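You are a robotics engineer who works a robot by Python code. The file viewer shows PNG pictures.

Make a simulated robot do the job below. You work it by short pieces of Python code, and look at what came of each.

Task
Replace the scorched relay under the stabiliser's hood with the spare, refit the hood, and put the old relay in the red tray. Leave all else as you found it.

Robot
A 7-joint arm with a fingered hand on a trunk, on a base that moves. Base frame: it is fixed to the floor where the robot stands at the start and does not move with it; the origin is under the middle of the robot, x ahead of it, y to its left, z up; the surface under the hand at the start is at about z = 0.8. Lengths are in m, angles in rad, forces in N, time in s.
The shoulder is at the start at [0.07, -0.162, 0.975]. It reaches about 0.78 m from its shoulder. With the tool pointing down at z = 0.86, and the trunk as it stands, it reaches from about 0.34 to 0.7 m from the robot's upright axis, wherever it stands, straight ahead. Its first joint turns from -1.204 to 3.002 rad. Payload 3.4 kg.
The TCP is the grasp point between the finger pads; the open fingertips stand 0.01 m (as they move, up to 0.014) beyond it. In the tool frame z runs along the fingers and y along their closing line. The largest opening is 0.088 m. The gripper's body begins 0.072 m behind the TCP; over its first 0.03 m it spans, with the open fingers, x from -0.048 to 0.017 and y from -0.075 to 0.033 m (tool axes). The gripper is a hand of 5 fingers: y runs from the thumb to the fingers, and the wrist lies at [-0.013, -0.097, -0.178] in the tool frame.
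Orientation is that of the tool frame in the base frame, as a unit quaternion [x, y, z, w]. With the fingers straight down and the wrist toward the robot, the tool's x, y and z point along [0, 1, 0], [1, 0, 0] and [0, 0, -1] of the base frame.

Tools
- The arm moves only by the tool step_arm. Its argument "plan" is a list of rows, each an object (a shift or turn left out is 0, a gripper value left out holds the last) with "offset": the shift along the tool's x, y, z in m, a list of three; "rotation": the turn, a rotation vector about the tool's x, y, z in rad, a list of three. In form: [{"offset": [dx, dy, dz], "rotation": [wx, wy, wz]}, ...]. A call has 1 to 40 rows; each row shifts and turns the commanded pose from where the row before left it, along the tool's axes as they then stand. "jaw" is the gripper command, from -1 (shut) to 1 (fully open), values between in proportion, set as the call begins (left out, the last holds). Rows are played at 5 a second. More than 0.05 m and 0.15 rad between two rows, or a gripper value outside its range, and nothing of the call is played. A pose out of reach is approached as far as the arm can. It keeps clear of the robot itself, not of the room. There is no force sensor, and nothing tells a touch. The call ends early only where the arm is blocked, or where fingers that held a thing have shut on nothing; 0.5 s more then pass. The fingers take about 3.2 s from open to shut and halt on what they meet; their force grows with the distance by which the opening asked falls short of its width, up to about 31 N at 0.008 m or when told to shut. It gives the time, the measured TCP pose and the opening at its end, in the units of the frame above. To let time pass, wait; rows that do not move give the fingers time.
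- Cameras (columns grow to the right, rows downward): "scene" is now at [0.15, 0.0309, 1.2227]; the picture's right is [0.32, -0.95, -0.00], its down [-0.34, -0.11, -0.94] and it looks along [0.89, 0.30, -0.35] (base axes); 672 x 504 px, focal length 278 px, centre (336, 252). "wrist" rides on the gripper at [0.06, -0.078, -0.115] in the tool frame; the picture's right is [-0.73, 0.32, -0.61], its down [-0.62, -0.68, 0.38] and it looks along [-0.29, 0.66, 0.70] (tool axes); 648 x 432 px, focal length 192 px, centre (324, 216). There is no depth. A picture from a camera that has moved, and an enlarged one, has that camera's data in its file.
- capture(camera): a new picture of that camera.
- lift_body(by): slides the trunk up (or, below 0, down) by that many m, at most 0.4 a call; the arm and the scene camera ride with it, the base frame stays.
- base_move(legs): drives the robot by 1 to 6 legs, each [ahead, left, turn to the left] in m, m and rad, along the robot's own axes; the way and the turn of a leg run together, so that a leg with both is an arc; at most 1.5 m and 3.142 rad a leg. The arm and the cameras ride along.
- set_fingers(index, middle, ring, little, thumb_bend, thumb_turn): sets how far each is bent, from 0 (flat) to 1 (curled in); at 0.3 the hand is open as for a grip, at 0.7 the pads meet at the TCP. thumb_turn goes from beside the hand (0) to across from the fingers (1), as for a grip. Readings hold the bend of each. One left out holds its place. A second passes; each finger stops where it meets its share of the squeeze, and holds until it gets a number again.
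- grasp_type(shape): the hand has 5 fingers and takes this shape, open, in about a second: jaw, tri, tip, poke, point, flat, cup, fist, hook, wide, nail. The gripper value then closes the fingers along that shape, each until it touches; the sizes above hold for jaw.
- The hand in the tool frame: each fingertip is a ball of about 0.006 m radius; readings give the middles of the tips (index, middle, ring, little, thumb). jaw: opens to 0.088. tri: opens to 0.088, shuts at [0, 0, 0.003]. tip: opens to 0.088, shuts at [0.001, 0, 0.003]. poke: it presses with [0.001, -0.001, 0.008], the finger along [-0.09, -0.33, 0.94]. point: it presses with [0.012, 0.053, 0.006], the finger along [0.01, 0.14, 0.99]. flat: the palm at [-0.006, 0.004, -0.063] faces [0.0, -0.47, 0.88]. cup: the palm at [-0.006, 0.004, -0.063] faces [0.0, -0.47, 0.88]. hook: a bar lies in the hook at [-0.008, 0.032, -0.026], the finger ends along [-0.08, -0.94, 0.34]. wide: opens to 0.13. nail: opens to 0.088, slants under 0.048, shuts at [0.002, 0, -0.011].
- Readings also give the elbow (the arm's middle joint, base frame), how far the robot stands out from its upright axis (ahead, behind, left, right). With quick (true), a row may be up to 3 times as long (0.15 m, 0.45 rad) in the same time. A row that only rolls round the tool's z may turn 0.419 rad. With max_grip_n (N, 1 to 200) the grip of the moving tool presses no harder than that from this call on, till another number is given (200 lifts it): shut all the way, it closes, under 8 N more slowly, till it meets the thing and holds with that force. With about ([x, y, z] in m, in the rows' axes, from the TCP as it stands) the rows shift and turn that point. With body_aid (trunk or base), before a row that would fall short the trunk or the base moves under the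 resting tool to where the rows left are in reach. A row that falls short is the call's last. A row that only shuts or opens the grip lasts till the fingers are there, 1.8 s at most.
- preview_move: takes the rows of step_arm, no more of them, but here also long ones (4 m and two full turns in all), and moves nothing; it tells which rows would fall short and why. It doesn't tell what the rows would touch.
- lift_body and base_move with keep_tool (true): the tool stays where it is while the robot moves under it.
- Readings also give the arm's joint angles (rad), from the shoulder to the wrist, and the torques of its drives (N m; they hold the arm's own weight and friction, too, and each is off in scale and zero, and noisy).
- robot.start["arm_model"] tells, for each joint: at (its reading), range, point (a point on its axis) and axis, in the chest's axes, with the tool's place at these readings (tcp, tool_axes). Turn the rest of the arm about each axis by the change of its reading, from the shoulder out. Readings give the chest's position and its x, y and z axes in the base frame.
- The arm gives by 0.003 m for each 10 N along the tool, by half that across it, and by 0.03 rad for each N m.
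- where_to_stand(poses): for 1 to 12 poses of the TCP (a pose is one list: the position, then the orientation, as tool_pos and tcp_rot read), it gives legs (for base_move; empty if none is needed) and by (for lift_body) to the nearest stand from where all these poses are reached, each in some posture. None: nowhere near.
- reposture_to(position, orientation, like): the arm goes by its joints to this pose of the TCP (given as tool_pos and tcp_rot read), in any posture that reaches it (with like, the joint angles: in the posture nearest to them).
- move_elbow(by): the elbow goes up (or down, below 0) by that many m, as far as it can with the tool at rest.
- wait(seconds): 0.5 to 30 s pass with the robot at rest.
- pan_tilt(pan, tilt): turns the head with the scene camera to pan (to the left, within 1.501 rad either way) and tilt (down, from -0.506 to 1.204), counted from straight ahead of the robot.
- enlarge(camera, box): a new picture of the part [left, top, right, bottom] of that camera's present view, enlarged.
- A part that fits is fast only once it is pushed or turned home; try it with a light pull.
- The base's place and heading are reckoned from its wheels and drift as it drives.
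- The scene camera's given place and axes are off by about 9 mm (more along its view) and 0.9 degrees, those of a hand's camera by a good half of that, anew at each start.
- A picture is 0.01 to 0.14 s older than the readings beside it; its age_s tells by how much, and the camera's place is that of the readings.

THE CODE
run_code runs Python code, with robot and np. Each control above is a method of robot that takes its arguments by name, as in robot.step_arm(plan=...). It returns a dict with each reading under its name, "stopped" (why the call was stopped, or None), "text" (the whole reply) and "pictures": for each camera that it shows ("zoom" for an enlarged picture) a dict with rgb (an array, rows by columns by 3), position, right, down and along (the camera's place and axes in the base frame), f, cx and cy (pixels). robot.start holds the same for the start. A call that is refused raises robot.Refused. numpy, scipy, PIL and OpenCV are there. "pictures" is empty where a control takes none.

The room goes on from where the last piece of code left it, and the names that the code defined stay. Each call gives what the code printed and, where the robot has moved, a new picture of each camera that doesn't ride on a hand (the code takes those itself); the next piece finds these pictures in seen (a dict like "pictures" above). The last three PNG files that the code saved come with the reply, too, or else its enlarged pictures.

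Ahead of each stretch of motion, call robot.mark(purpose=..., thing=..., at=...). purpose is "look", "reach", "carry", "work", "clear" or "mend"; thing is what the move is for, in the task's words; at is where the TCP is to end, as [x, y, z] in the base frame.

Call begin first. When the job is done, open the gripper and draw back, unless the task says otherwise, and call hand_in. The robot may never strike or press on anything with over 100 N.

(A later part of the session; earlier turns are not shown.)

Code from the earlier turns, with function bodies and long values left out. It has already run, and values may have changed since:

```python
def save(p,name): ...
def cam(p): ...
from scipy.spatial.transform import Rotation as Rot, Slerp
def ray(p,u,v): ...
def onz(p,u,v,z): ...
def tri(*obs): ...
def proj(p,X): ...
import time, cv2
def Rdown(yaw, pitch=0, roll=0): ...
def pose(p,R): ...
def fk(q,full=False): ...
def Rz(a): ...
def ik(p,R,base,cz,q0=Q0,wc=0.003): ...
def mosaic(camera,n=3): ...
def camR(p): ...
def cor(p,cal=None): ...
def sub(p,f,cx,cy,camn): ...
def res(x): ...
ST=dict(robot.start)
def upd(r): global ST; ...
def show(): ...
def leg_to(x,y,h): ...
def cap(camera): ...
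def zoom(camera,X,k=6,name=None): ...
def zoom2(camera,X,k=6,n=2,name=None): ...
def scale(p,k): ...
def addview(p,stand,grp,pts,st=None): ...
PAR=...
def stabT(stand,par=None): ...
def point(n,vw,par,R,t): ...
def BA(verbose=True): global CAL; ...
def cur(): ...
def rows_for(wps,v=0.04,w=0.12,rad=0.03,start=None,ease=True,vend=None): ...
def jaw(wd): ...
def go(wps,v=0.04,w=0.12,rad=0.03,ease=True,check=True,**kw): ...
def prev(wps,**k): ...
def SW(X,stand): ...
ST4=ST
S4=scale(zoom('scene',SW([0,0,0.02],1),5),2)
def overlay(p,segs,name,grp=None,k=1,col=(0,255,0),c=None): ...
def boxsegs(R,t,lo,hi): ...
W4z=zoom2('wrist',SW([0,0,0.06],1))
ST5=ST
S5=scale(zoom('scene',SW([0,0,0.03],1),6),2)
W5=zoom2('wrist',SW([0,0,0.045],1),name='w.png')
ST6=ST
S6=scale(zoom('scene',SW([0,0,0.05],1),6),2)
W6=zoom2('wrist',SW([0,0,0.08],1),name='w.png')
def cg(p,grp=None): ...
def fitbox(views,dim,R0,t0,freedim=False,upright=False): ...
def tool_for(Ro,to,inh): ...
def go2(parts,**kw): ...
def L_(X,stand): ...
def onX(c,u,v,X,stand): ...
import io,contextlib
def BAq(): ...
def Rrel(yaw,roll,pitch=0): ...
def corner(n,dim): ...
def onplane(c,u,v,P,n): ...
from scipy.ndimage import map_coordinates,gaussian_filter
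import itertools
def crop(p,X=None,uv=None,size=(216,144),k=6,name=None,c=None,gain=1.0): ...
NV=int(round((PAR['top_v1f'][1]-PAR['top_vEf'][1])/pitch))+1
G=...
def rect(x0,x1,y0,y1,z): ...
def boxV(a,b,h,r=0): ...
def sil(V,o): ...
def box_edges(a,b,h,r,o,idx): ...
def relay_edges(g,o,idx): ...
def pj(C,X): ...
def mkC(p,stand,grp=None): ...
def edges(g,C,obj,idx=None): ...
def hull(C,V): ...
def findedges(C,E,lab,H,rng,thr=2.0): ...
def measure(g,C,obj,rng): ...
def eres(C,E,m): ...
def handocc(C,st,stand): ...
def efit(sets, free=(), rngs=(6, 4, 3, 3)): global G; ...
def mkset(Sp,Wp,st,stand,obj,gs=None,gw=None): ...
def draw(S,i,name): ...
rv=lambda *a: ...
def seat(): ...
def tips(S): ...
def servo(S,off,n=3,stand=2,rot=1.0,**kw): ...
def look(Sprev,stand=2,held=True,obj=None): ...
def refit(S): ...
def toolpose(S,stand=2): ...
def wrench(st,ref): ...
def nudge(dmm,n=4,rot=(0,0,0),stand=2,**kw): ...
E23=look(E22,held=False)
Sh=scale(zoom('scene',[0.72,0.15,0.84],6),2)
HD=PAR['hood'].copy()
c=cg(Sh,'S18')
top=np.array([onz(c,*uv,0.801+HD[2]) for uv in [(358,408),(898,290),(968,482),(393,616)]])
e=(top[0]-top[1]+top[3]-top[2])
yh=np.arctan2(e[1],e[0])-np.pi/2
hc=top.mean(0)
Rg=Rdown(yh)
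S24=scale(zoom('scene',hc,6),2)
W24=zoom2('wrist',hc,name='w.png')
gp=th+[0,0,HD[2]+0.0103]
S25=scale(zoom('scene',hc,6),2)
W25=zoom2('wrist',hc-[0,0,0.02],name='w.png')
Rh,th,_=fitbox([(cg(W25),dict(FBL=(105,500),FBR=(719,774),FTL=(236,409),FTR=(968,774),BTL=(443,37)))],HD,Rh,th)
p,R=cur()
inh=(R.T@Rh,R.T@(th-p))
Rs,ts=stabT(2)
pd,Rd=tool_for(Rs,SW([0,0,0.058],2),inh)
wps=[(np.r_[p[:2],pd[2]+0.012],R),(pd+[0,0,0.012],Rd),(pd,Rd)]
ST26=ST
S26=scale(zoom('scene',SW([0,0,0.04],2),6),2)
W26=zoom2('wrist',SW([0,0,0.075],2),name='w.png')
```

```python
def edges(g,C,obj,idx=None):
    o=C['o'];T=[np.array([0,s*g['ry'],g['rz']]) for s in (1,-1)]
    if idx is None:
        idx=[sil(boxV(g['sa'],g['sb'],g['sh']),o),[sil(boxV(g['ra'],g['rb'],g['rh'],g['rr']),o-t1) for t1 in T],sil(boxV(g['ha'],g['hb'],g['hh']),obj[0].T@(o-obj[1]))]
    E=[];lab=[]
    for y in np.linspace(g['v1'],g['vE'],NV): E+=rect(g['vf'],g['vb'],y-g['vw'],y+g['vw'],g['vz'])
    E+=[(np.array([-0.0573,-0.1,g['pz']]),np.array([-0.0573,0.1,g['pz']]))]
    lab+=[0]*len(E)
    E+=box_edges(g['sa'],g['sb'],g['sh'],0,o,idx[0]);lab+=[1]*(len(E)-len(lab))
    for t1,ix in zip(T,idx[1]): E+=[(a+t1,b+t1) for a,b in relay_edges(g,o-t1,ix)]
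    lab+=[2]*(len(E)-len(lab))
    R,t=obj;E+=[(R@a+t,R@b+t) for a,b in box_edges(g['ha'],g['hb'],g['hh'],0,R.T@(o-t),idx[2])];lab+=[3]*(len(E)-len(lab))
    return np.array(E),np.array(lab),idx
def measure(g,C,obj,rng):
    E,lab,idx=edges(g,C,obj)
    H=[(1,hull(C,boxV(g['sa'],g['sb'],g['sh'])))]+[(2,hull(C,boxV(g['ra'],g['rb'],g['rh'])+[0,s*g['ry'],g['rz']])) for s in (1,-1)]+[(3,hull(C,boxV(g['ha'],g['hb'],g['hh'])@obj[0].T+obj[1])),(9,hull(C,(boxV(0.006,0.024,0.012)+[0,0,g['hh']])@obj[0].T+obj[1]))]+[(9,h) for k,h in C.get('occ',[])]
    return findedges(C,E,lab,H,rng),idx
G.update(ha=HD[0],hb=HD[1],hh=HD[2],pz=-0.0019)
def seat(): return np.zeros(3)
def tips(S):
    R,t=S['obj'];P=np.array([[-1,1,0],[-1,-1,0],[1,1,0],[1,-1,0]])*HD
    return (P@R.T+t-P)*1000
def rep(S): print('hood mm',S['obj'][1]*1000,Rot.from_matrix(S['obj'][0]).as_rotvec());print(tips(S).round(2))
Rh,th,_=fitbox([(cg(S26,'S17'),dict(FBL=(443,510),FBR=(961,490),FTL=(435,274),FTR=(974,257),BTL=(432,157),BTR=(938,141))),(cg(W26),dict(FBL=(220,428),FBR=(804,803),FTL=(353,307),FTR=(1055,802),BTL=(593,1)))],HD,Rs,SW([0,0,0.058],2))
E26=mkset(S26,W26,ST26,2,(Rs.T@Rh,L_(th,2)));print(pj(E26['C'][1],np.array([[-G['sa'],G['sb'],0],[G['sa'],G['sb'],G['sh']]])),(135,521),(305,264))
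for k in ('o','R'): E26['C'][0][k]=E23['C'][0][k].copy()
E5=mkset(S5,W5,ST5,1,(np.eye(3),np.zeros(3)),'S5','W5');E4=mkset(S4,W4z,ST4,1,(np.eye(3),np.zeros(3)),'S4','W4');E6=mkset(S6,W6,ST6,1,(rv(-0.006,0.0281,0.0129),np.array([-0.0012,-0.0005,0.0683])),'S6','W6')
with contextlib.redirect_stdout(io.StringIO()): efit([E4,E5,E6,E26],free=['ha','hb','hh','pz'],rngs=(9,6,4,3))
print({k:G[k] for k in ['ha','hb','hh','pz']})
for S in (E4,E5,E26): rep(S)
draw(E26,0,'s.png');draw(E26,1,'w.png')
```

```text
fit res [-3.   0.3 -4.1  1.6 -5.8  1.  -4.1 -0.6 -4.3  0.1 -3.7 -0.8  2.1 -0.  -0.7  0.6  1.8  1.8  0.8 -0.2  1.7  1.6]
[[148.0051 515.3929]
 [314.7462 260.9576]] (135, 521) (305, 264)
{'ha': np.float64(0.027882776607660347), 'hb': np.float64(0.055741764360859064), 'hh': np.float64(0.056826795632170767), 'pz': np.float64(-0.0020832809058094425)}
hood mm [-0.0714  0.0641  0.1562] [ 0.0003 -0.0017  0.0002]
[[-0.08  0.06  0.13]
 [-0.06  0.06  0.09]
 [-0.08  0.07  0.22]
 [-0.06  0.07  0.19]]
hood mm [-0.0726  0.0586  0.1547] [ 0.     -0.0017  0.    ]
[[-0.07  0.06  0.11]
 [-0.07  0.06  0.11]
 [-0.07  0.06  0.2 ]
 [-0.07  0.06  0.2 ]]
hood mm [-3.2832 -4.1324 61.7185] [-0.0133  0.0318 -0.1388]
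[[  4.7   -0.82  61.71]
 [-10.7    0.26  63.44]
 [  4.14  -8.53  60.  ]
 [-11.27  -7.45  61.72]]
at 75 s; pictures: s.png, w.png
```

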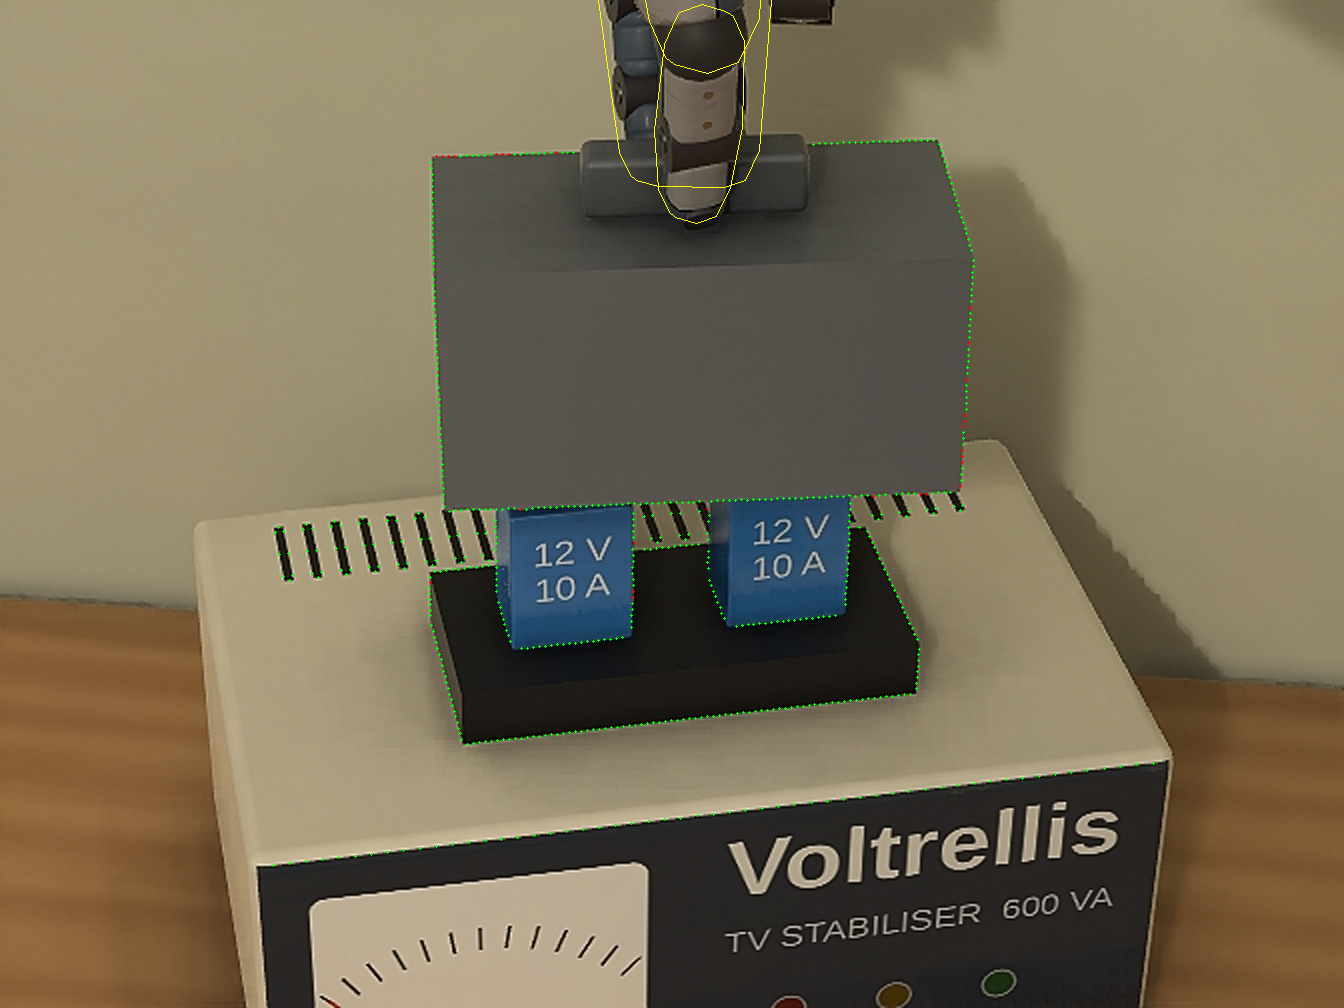

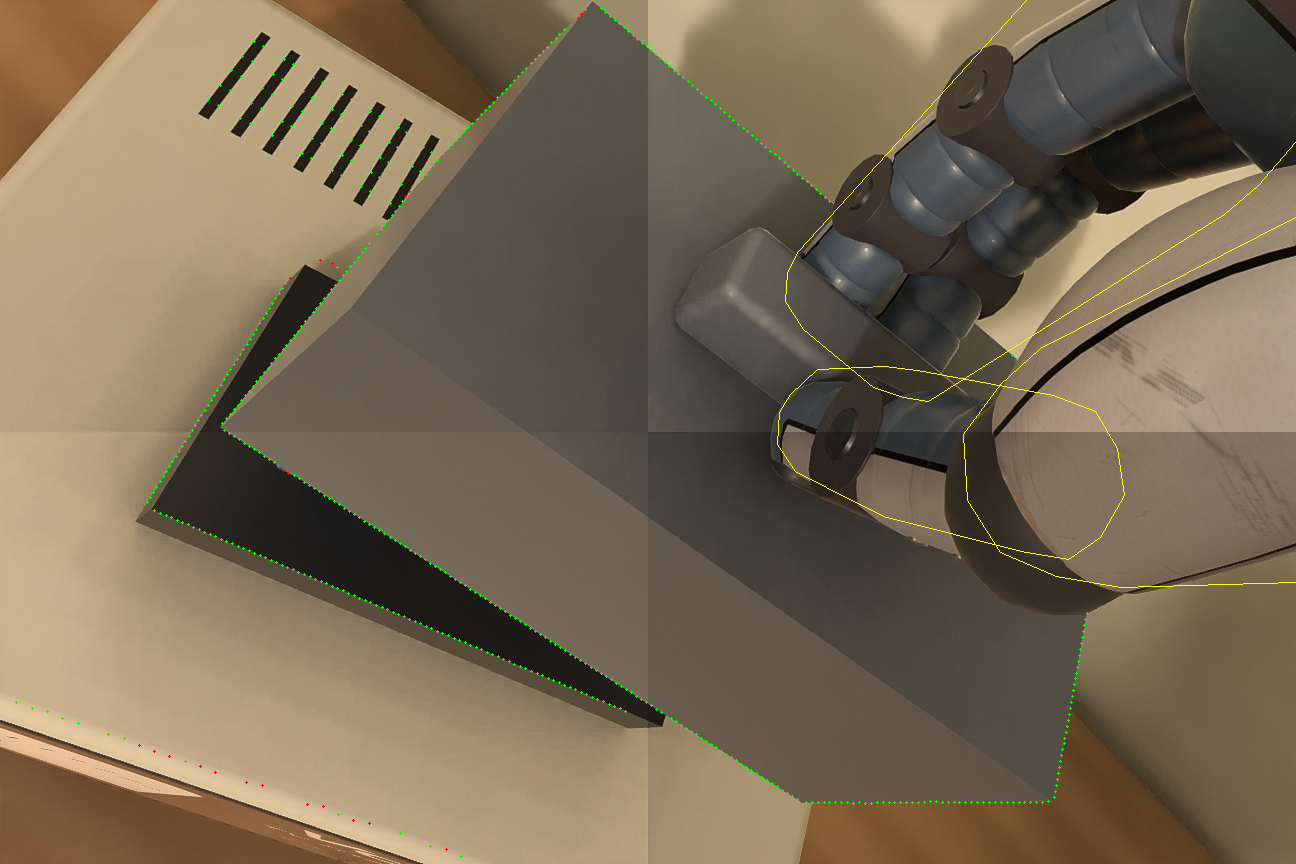

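```python
def samples(C,obj,static=True):
    E,lab,idx=edges(G,C,obj);h=hull(C,boxV(G['ha'],G['hb'],G['hh'])@obj[0].T+obj[1]);P=[];N=[]
    for e,l in zip(E,lab):
        if (l<3)!=static: continue
        a,b=pj(C,e);L=np.linalg.norm(b-a)
        if L<6: continue
        t=(b-a)/L
        for u in np.arange(3,L-2,5):
            q=a+t*u
            if static and cv2.pointPolygonTest(h,(float(q[0]),float(q[1])),True)>-10: continue
            P.append(q);N.append([-t[1],t[0]])
    return np.array(P),np.array(N)
def gscore(C,P,N):
    if 'g' not in C:
        I=gaussian_filter(C['rgb'].astype(float).mean(2),1.5);gy,gx=np.gradient(I);m=np.hypot(gx,gy);k=1/(m+4);C['g']=(gx*k,gy*k)
    return np.abs(sum(map_coordinates(C['g'][k],[P[...,1]-.5,P[...,0]-.5],order=1)*N[:,k] for k in (0,1))).sum(-1)
def coarse(C,obj,R=24):
    P,N=samples(C,obj);D=np.array(list(itertools.product(range(-R,R+1,2),repeat=2)),float)
    d=D[gscore(C,P[None]+D[:,None],N).argmax()];z=((np.array([0,0.04,0])-C['o'])@C['R'])[2]
    C['o']=C['o']-C['R'][:,:2]@d*z/C['f'];print('coarse',C['cam'],d)
def coarse_obj(S):
    R0,t0=S['obj'];piv=t0+R0@[0,0,0.064];best=[]
    for yaw in np.arange(-0.16,0.161,0.02):
        Q=rv(0,0,yaw);T=dict(S,C=[dict(C) for C in S['C']],obj=(Q@R0,piv+Q@(t0-piv)))
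        sc=0
        for C in S['C']:
            P,N=samples(C,T['obj'],False);D=np.array(list(itertools.product(range(-12,13,2),repeat=2)),float);sc+=gscore(C,P[None]+D[:,None],N).max()
        best.append((sc,yaw,T))
    b=max(best,key=lambda x:x[0]);print('coarse yaw',b[1]);return b[2]
def hlook(Sprev,Sp=None,Wp=None,obj=None,zc=0.03):
    Sp=Sp or scale(zoom('scene',SW([0,0,0.03],2),6),2);Wp=Wp or zoom2('wrist',SW([0,0.02,zc],2),n=3)
    S=mkset(Sp,Wp,ST,2,None);S['Sp']=Sp;S['Wp']=Wp;Cp=Sprev['C'][1];C=S['C'][1]
    for k in ('o','R'): S['C'][0][k]=E23['C'][0][k].copy()
    def pred():
        Q=C['R']@Cp['R'].T;return obj or (Q@Sprev['obj'][0],Q@(Sprev['obj'][1]-Cp['o'])+C['o'])
    coarse(C,pred());S['obj']=pred();S=coarse_obj(S)
    with contextlib.redirect_stdout(io.StringIO()): efit([S],rngs=(9,8,6,4,3,3))
    rep(S);C=S['C'][1];o=pred();print('in-hand shift',(S['obj'][1]-o[1])*1000,Rot.from_matrix(S['obj'][0]@o[0].T).as_rotvec())
    draw(S,0,'s.png');draw(S,1,'w.png');return S
E26=hlook(E26,S26,W26)
```

```text
coarse wrist [20. 20.]
coarse yaw -8.326672684688674e-17
hood mm [-0.9723  2.6648 60.9333] [-0.0115  0.0218 -0.1384]
[[ 6.99  5.97 60.79]
 [-8.39  7.04 62.24]
 [ 6.44 -1.71 59.63]
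 [-8.93 -0.64 61.07]]
in-hand shift [-0.0033 -0.0111  0.0003] [-0.0008  0.0004 -0.0003]
at 75 s; pictures: s.png, w.png
```

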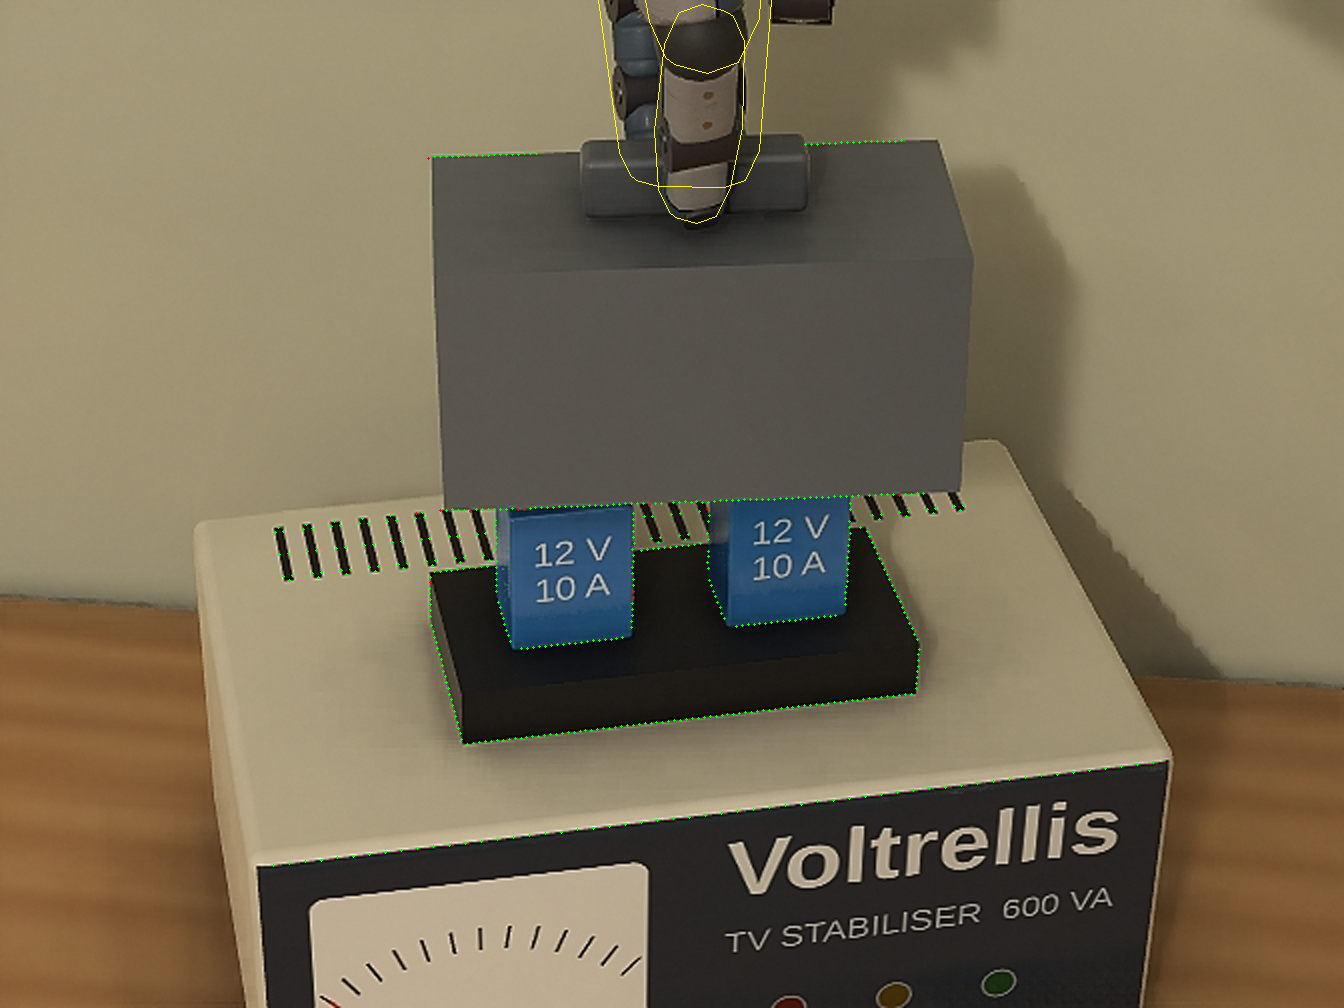

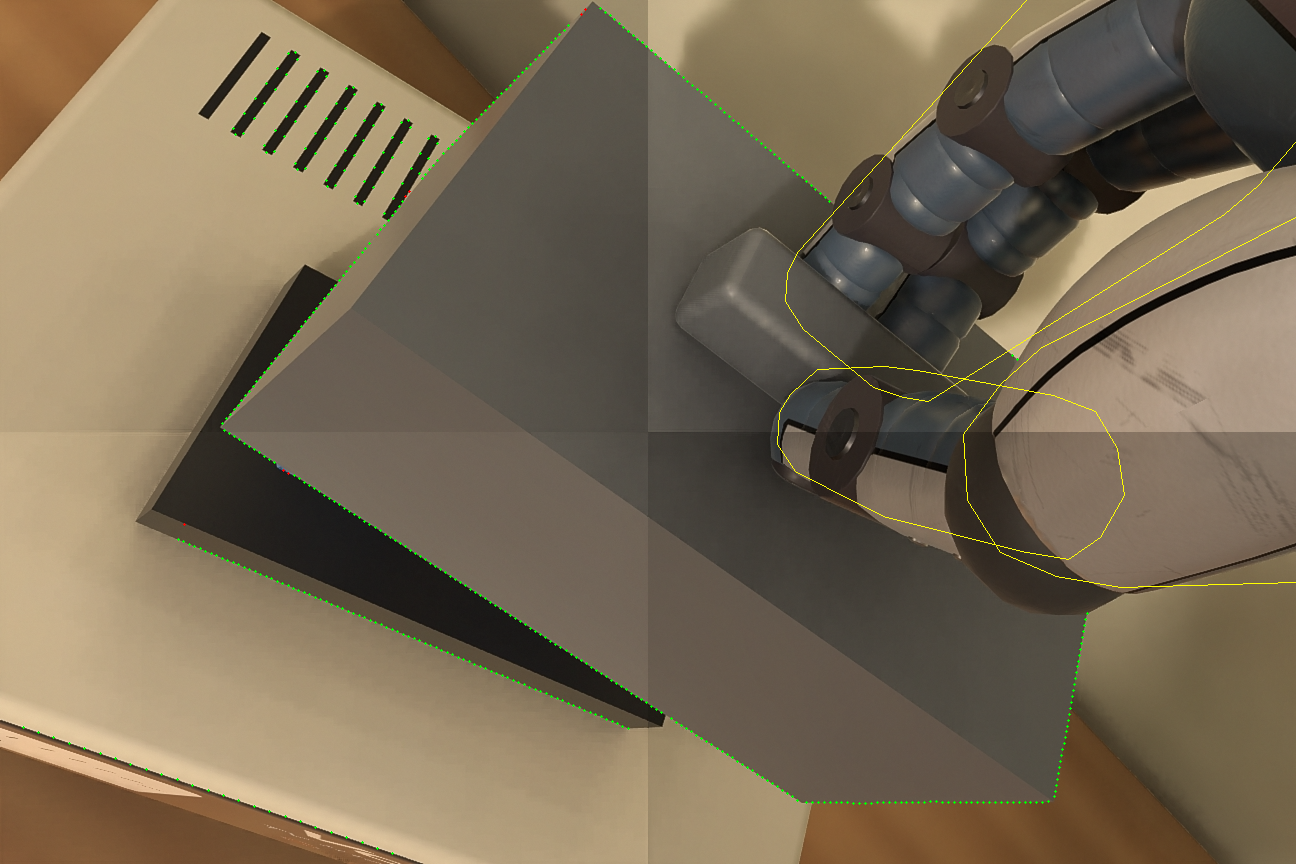

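```python
def coarse(C,obj,R=18):
    P,N=samples(C,obj);D=np.array(list(itertools.product(range(-R,R+1,1),repeat=2)),float);D=D[np.linalg.norm(D,axis=1)<=R]+[-5,3]
    d=D[gscore(C,P[None]+D[:,None],N).argmax()];z=((np.array([0,0.04,0])-C['o'])@C['R'])[2]
    C['o']=C['o']-C['R'][:,:2]@d*z/C['f'];print('coarse',C['cam'],d)
E26=hlook(E26,S26,W26)
```

```text
coarse wrist [-12.   7.]
coarse yaw -8.326672684688674e-17
hood mm [-1.1565 -4.3548 60.6592] [-0.0113  0.018  -0.1381]
[[ 6.78 -1.06 60.44]
 [-8.56  0.01 61.83]
 [ 6.25 -8.72 59.49]
 [-9.1  -7.65 60.88]]
in-hand shift [-0.0002 -0.0039 -0.0047] [-0.0002  0.0001 -0.0001]
at 75 s; pictures: s.png, w.png
```

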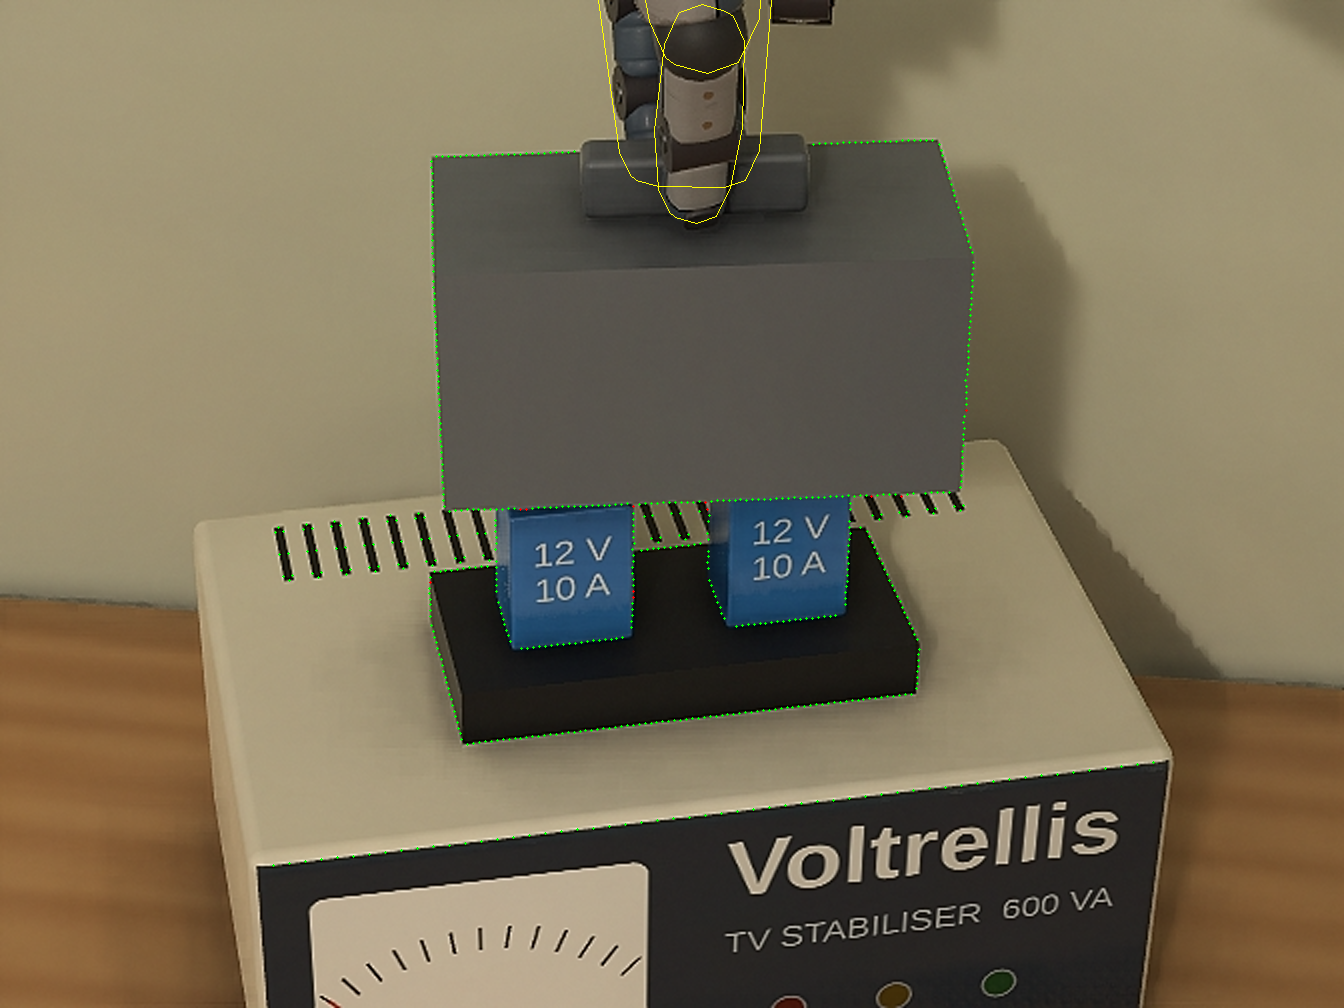

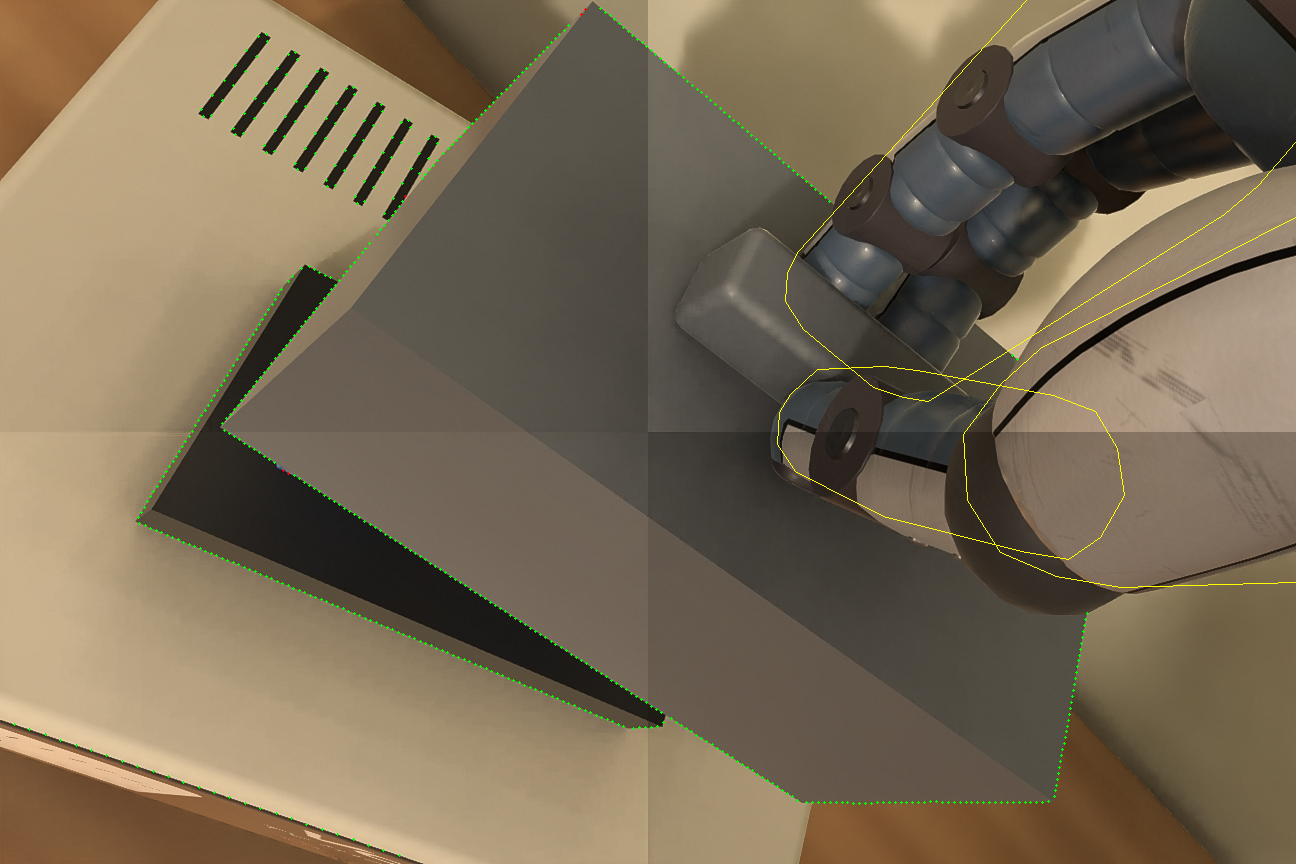

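```python
robot.mark(purpose="carry", thing="stabiliser's hood", at=SW([0,0,0.067],2).tolist())
servo(E26,[0,0,19.5],n=7);show()
E27=hlook(E26,zc=0.04)
```

```text
tool shift mm [ -0.1396   3.794  -41.1266]
time 76.7
tool_pos [0.8917, 0.038, 0.9784]
tcp_rot [0.633, 0.774, 0.011, 0.005]
width 0.006
bend [0.67, 0.68, 1.0, 1.0, 0.66, 1.0]
fingertips [[0.007, 0.0086, 0.0027], [-0.0072, 0.0087, 0.0034], [-0.0209, -0.0031, -0.0547], [-0.0313, -0.0045, -0.0591], [0.0005, -0.01, 0.0022]]
joint angles [1.899, 1.358, -1.908, 1.227, 1.262, -1.011, 0.644]
joint torques [8.07, -3.92, 4.76, 0.68, -0.14, 0.43, -0.04]
robot x, y, heading [0.1219, 0.024, 0.874]
chest position [0.1281, 0.024, 1.1304]
stands out [0.536, 0.261, 0.261, 0.631]
coarse wrist [-6.  6.]
coarse yaw -8.326672684688674e-17
hood mm [-0.6941 -0.4853 17.4938] [-0.0042  0.0042  0.001 ]
[[-0.75 -0.51 17.38]
 [-0.64 -0.51 17.85]
 [-0.75 -0.46 17.14]
 [-0.64 -0.46 17.61]]
in-hand shift [-0.0738  0.0216 -0.0292] [0.0008 0.0016 0.0014]
at 77 s; pictures: scene, s.png, w.png
```

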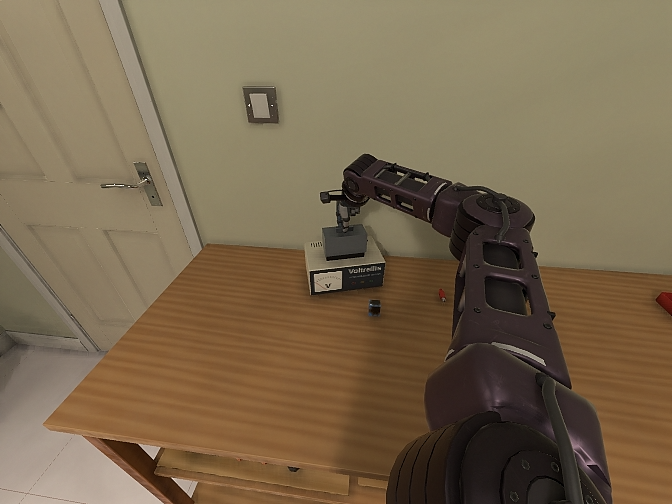

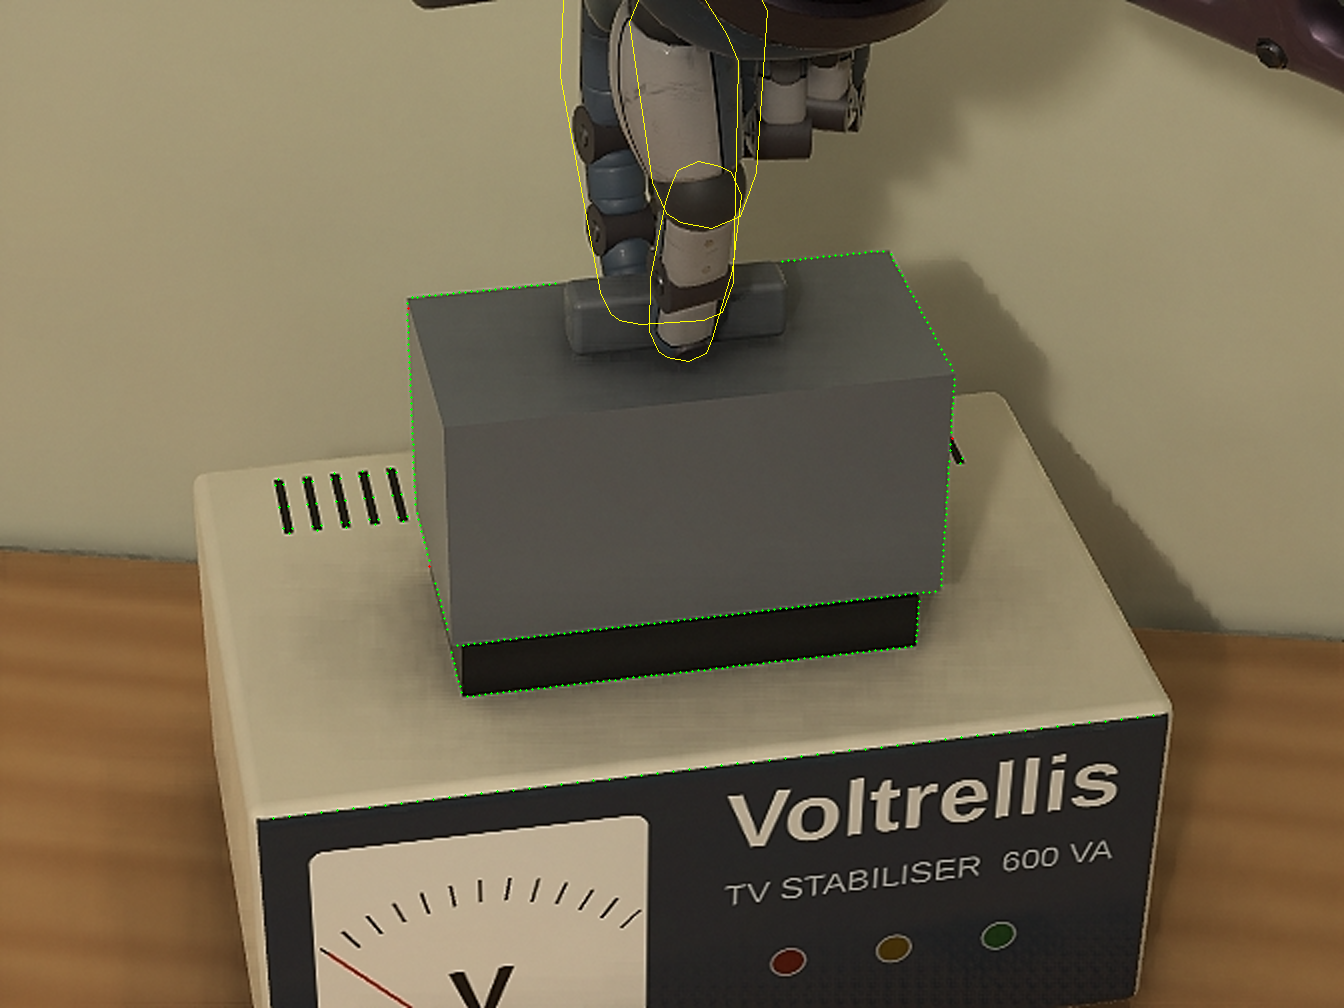

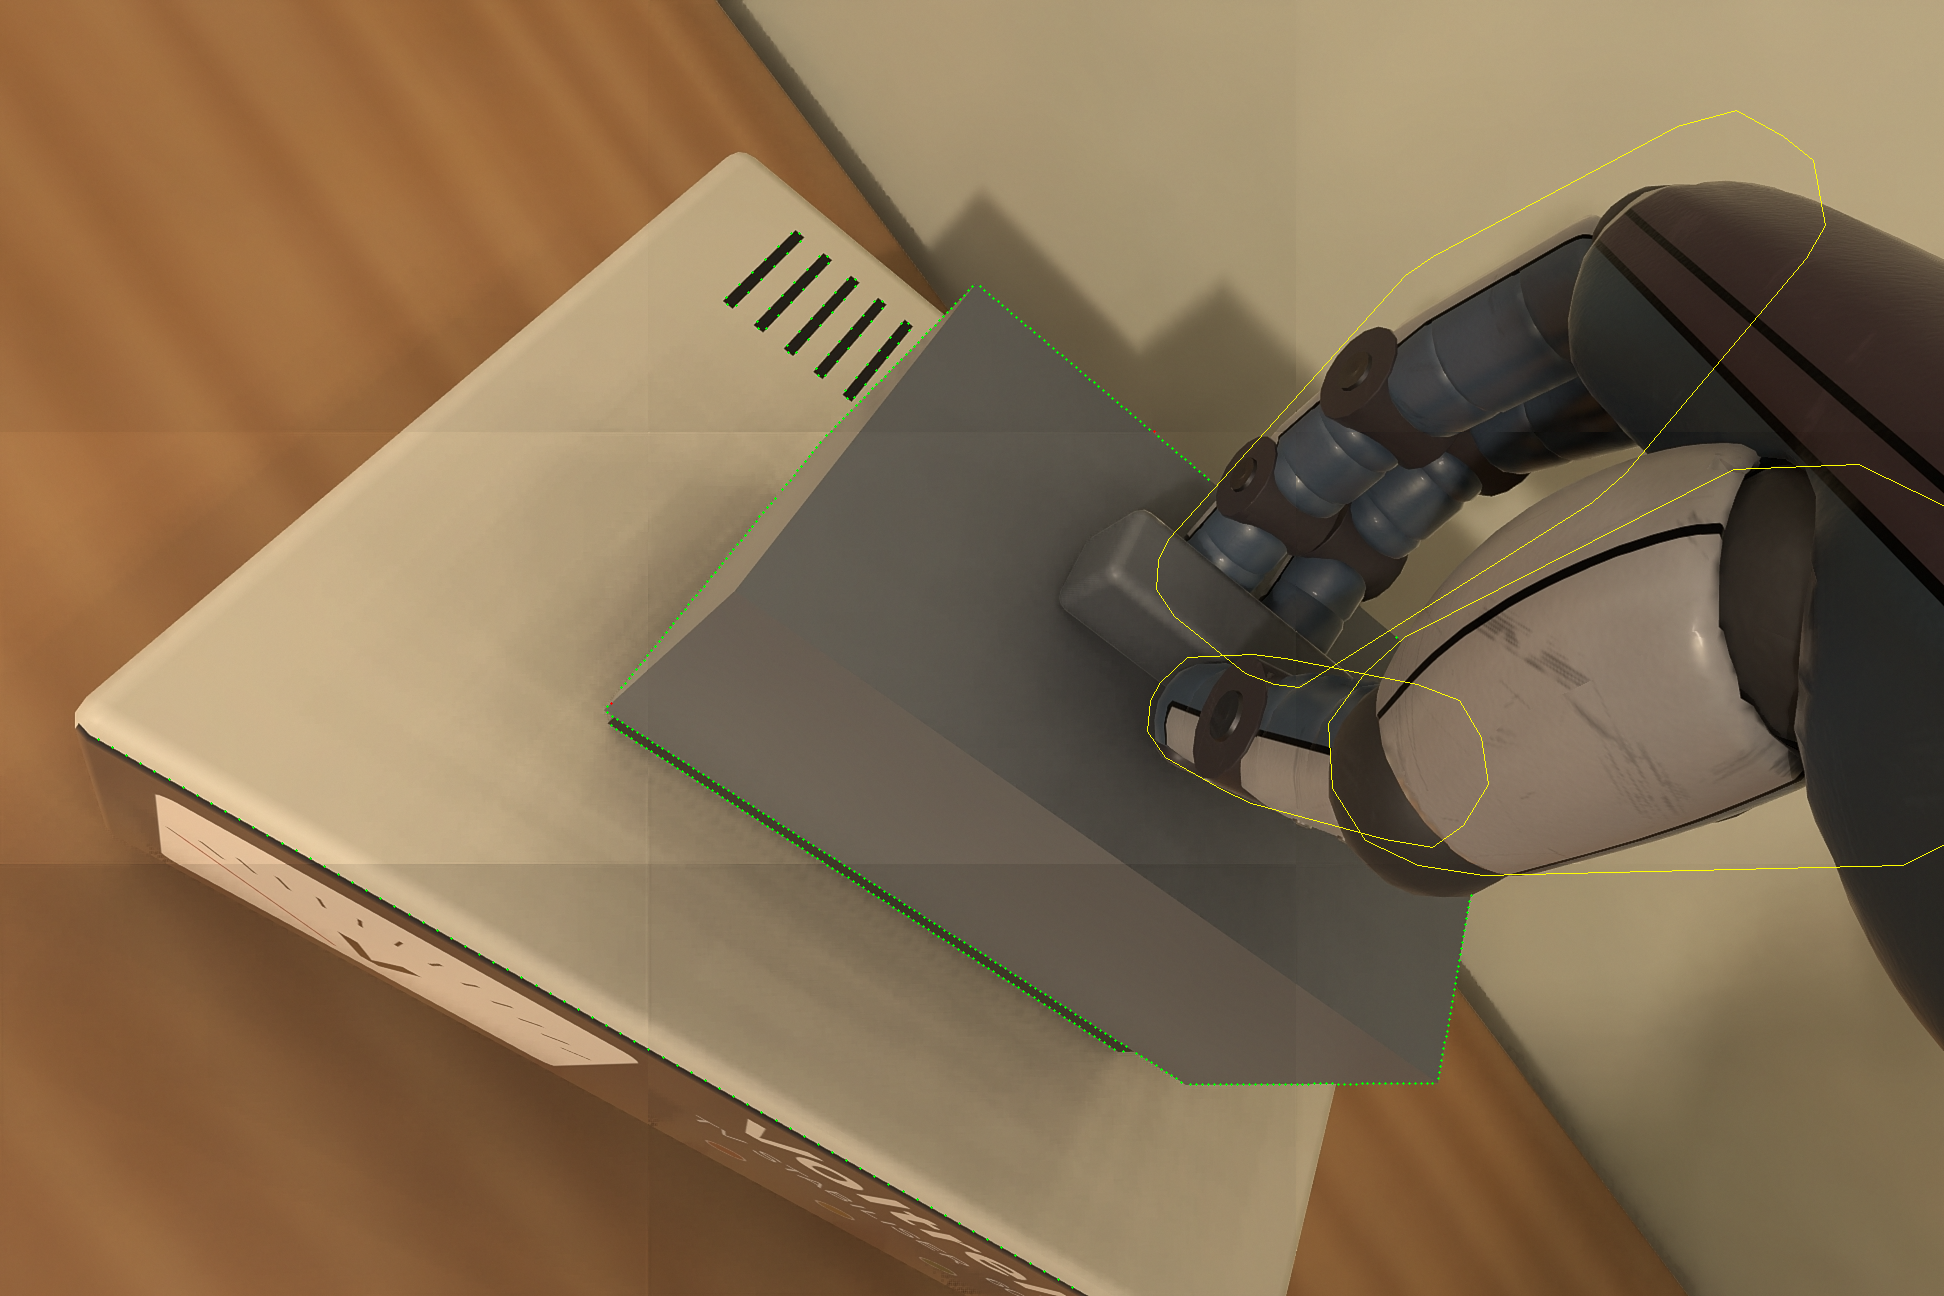

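```python
servo(E27,[0,0,9.0],n=4);show()
E28=hlook(E27,zc=0.04)
```

```text
tool shift mm [ 0.4174  0.2064 -8.4893]
time 78.0
tool_pos [0.8933, 0.039, 0.9713]
tcp_rot [0.634, 0.773, 0.017, 0.005]
width 0.0059
bend [0.67, 0.68, 1.0, 1.0, 0.66, 1.0]
fingertips [[0.006, 0.0092, 0.0028], [-0.0072, 0.0087, 0.0034], [-0.0209, -0.0031, -0.0547], [-0.0313, -0.0045, -0.0591], [0.0005, -0.01, 0.0022]]
joint angles [1.876, 1.361, -1.909, 1.227, 1.258, -0.976, 0.66]
joint torques [8.61, -4.7, 4.91, 0.38, -0.19, 0.37, -0.03]
robot x, y, heading [0.1219, 0.024, 0.874]
chest position [0.1281, 0.024, 1.1304]
stands out [0.537, 0.261, 0.261, 0.632]
coarse wrist [-3.  4.]
coarse yaw -8.326672684688674e-17
hood mm [0.5805 0.0326 9.378 ] [0.001  0.0109 0.0001]
[[0.58 0.03 9.74]
 [0.59 0.03 9.63]
 [0.57 0.03 9.13]
 [0.58 0.04 9.02]]
in-hand shift [-1.0522 -0.7777 -0.0265] [-0.0025  0.0163 -0.0002]
at 78 s; pictures: scene, s.png, w.png
```

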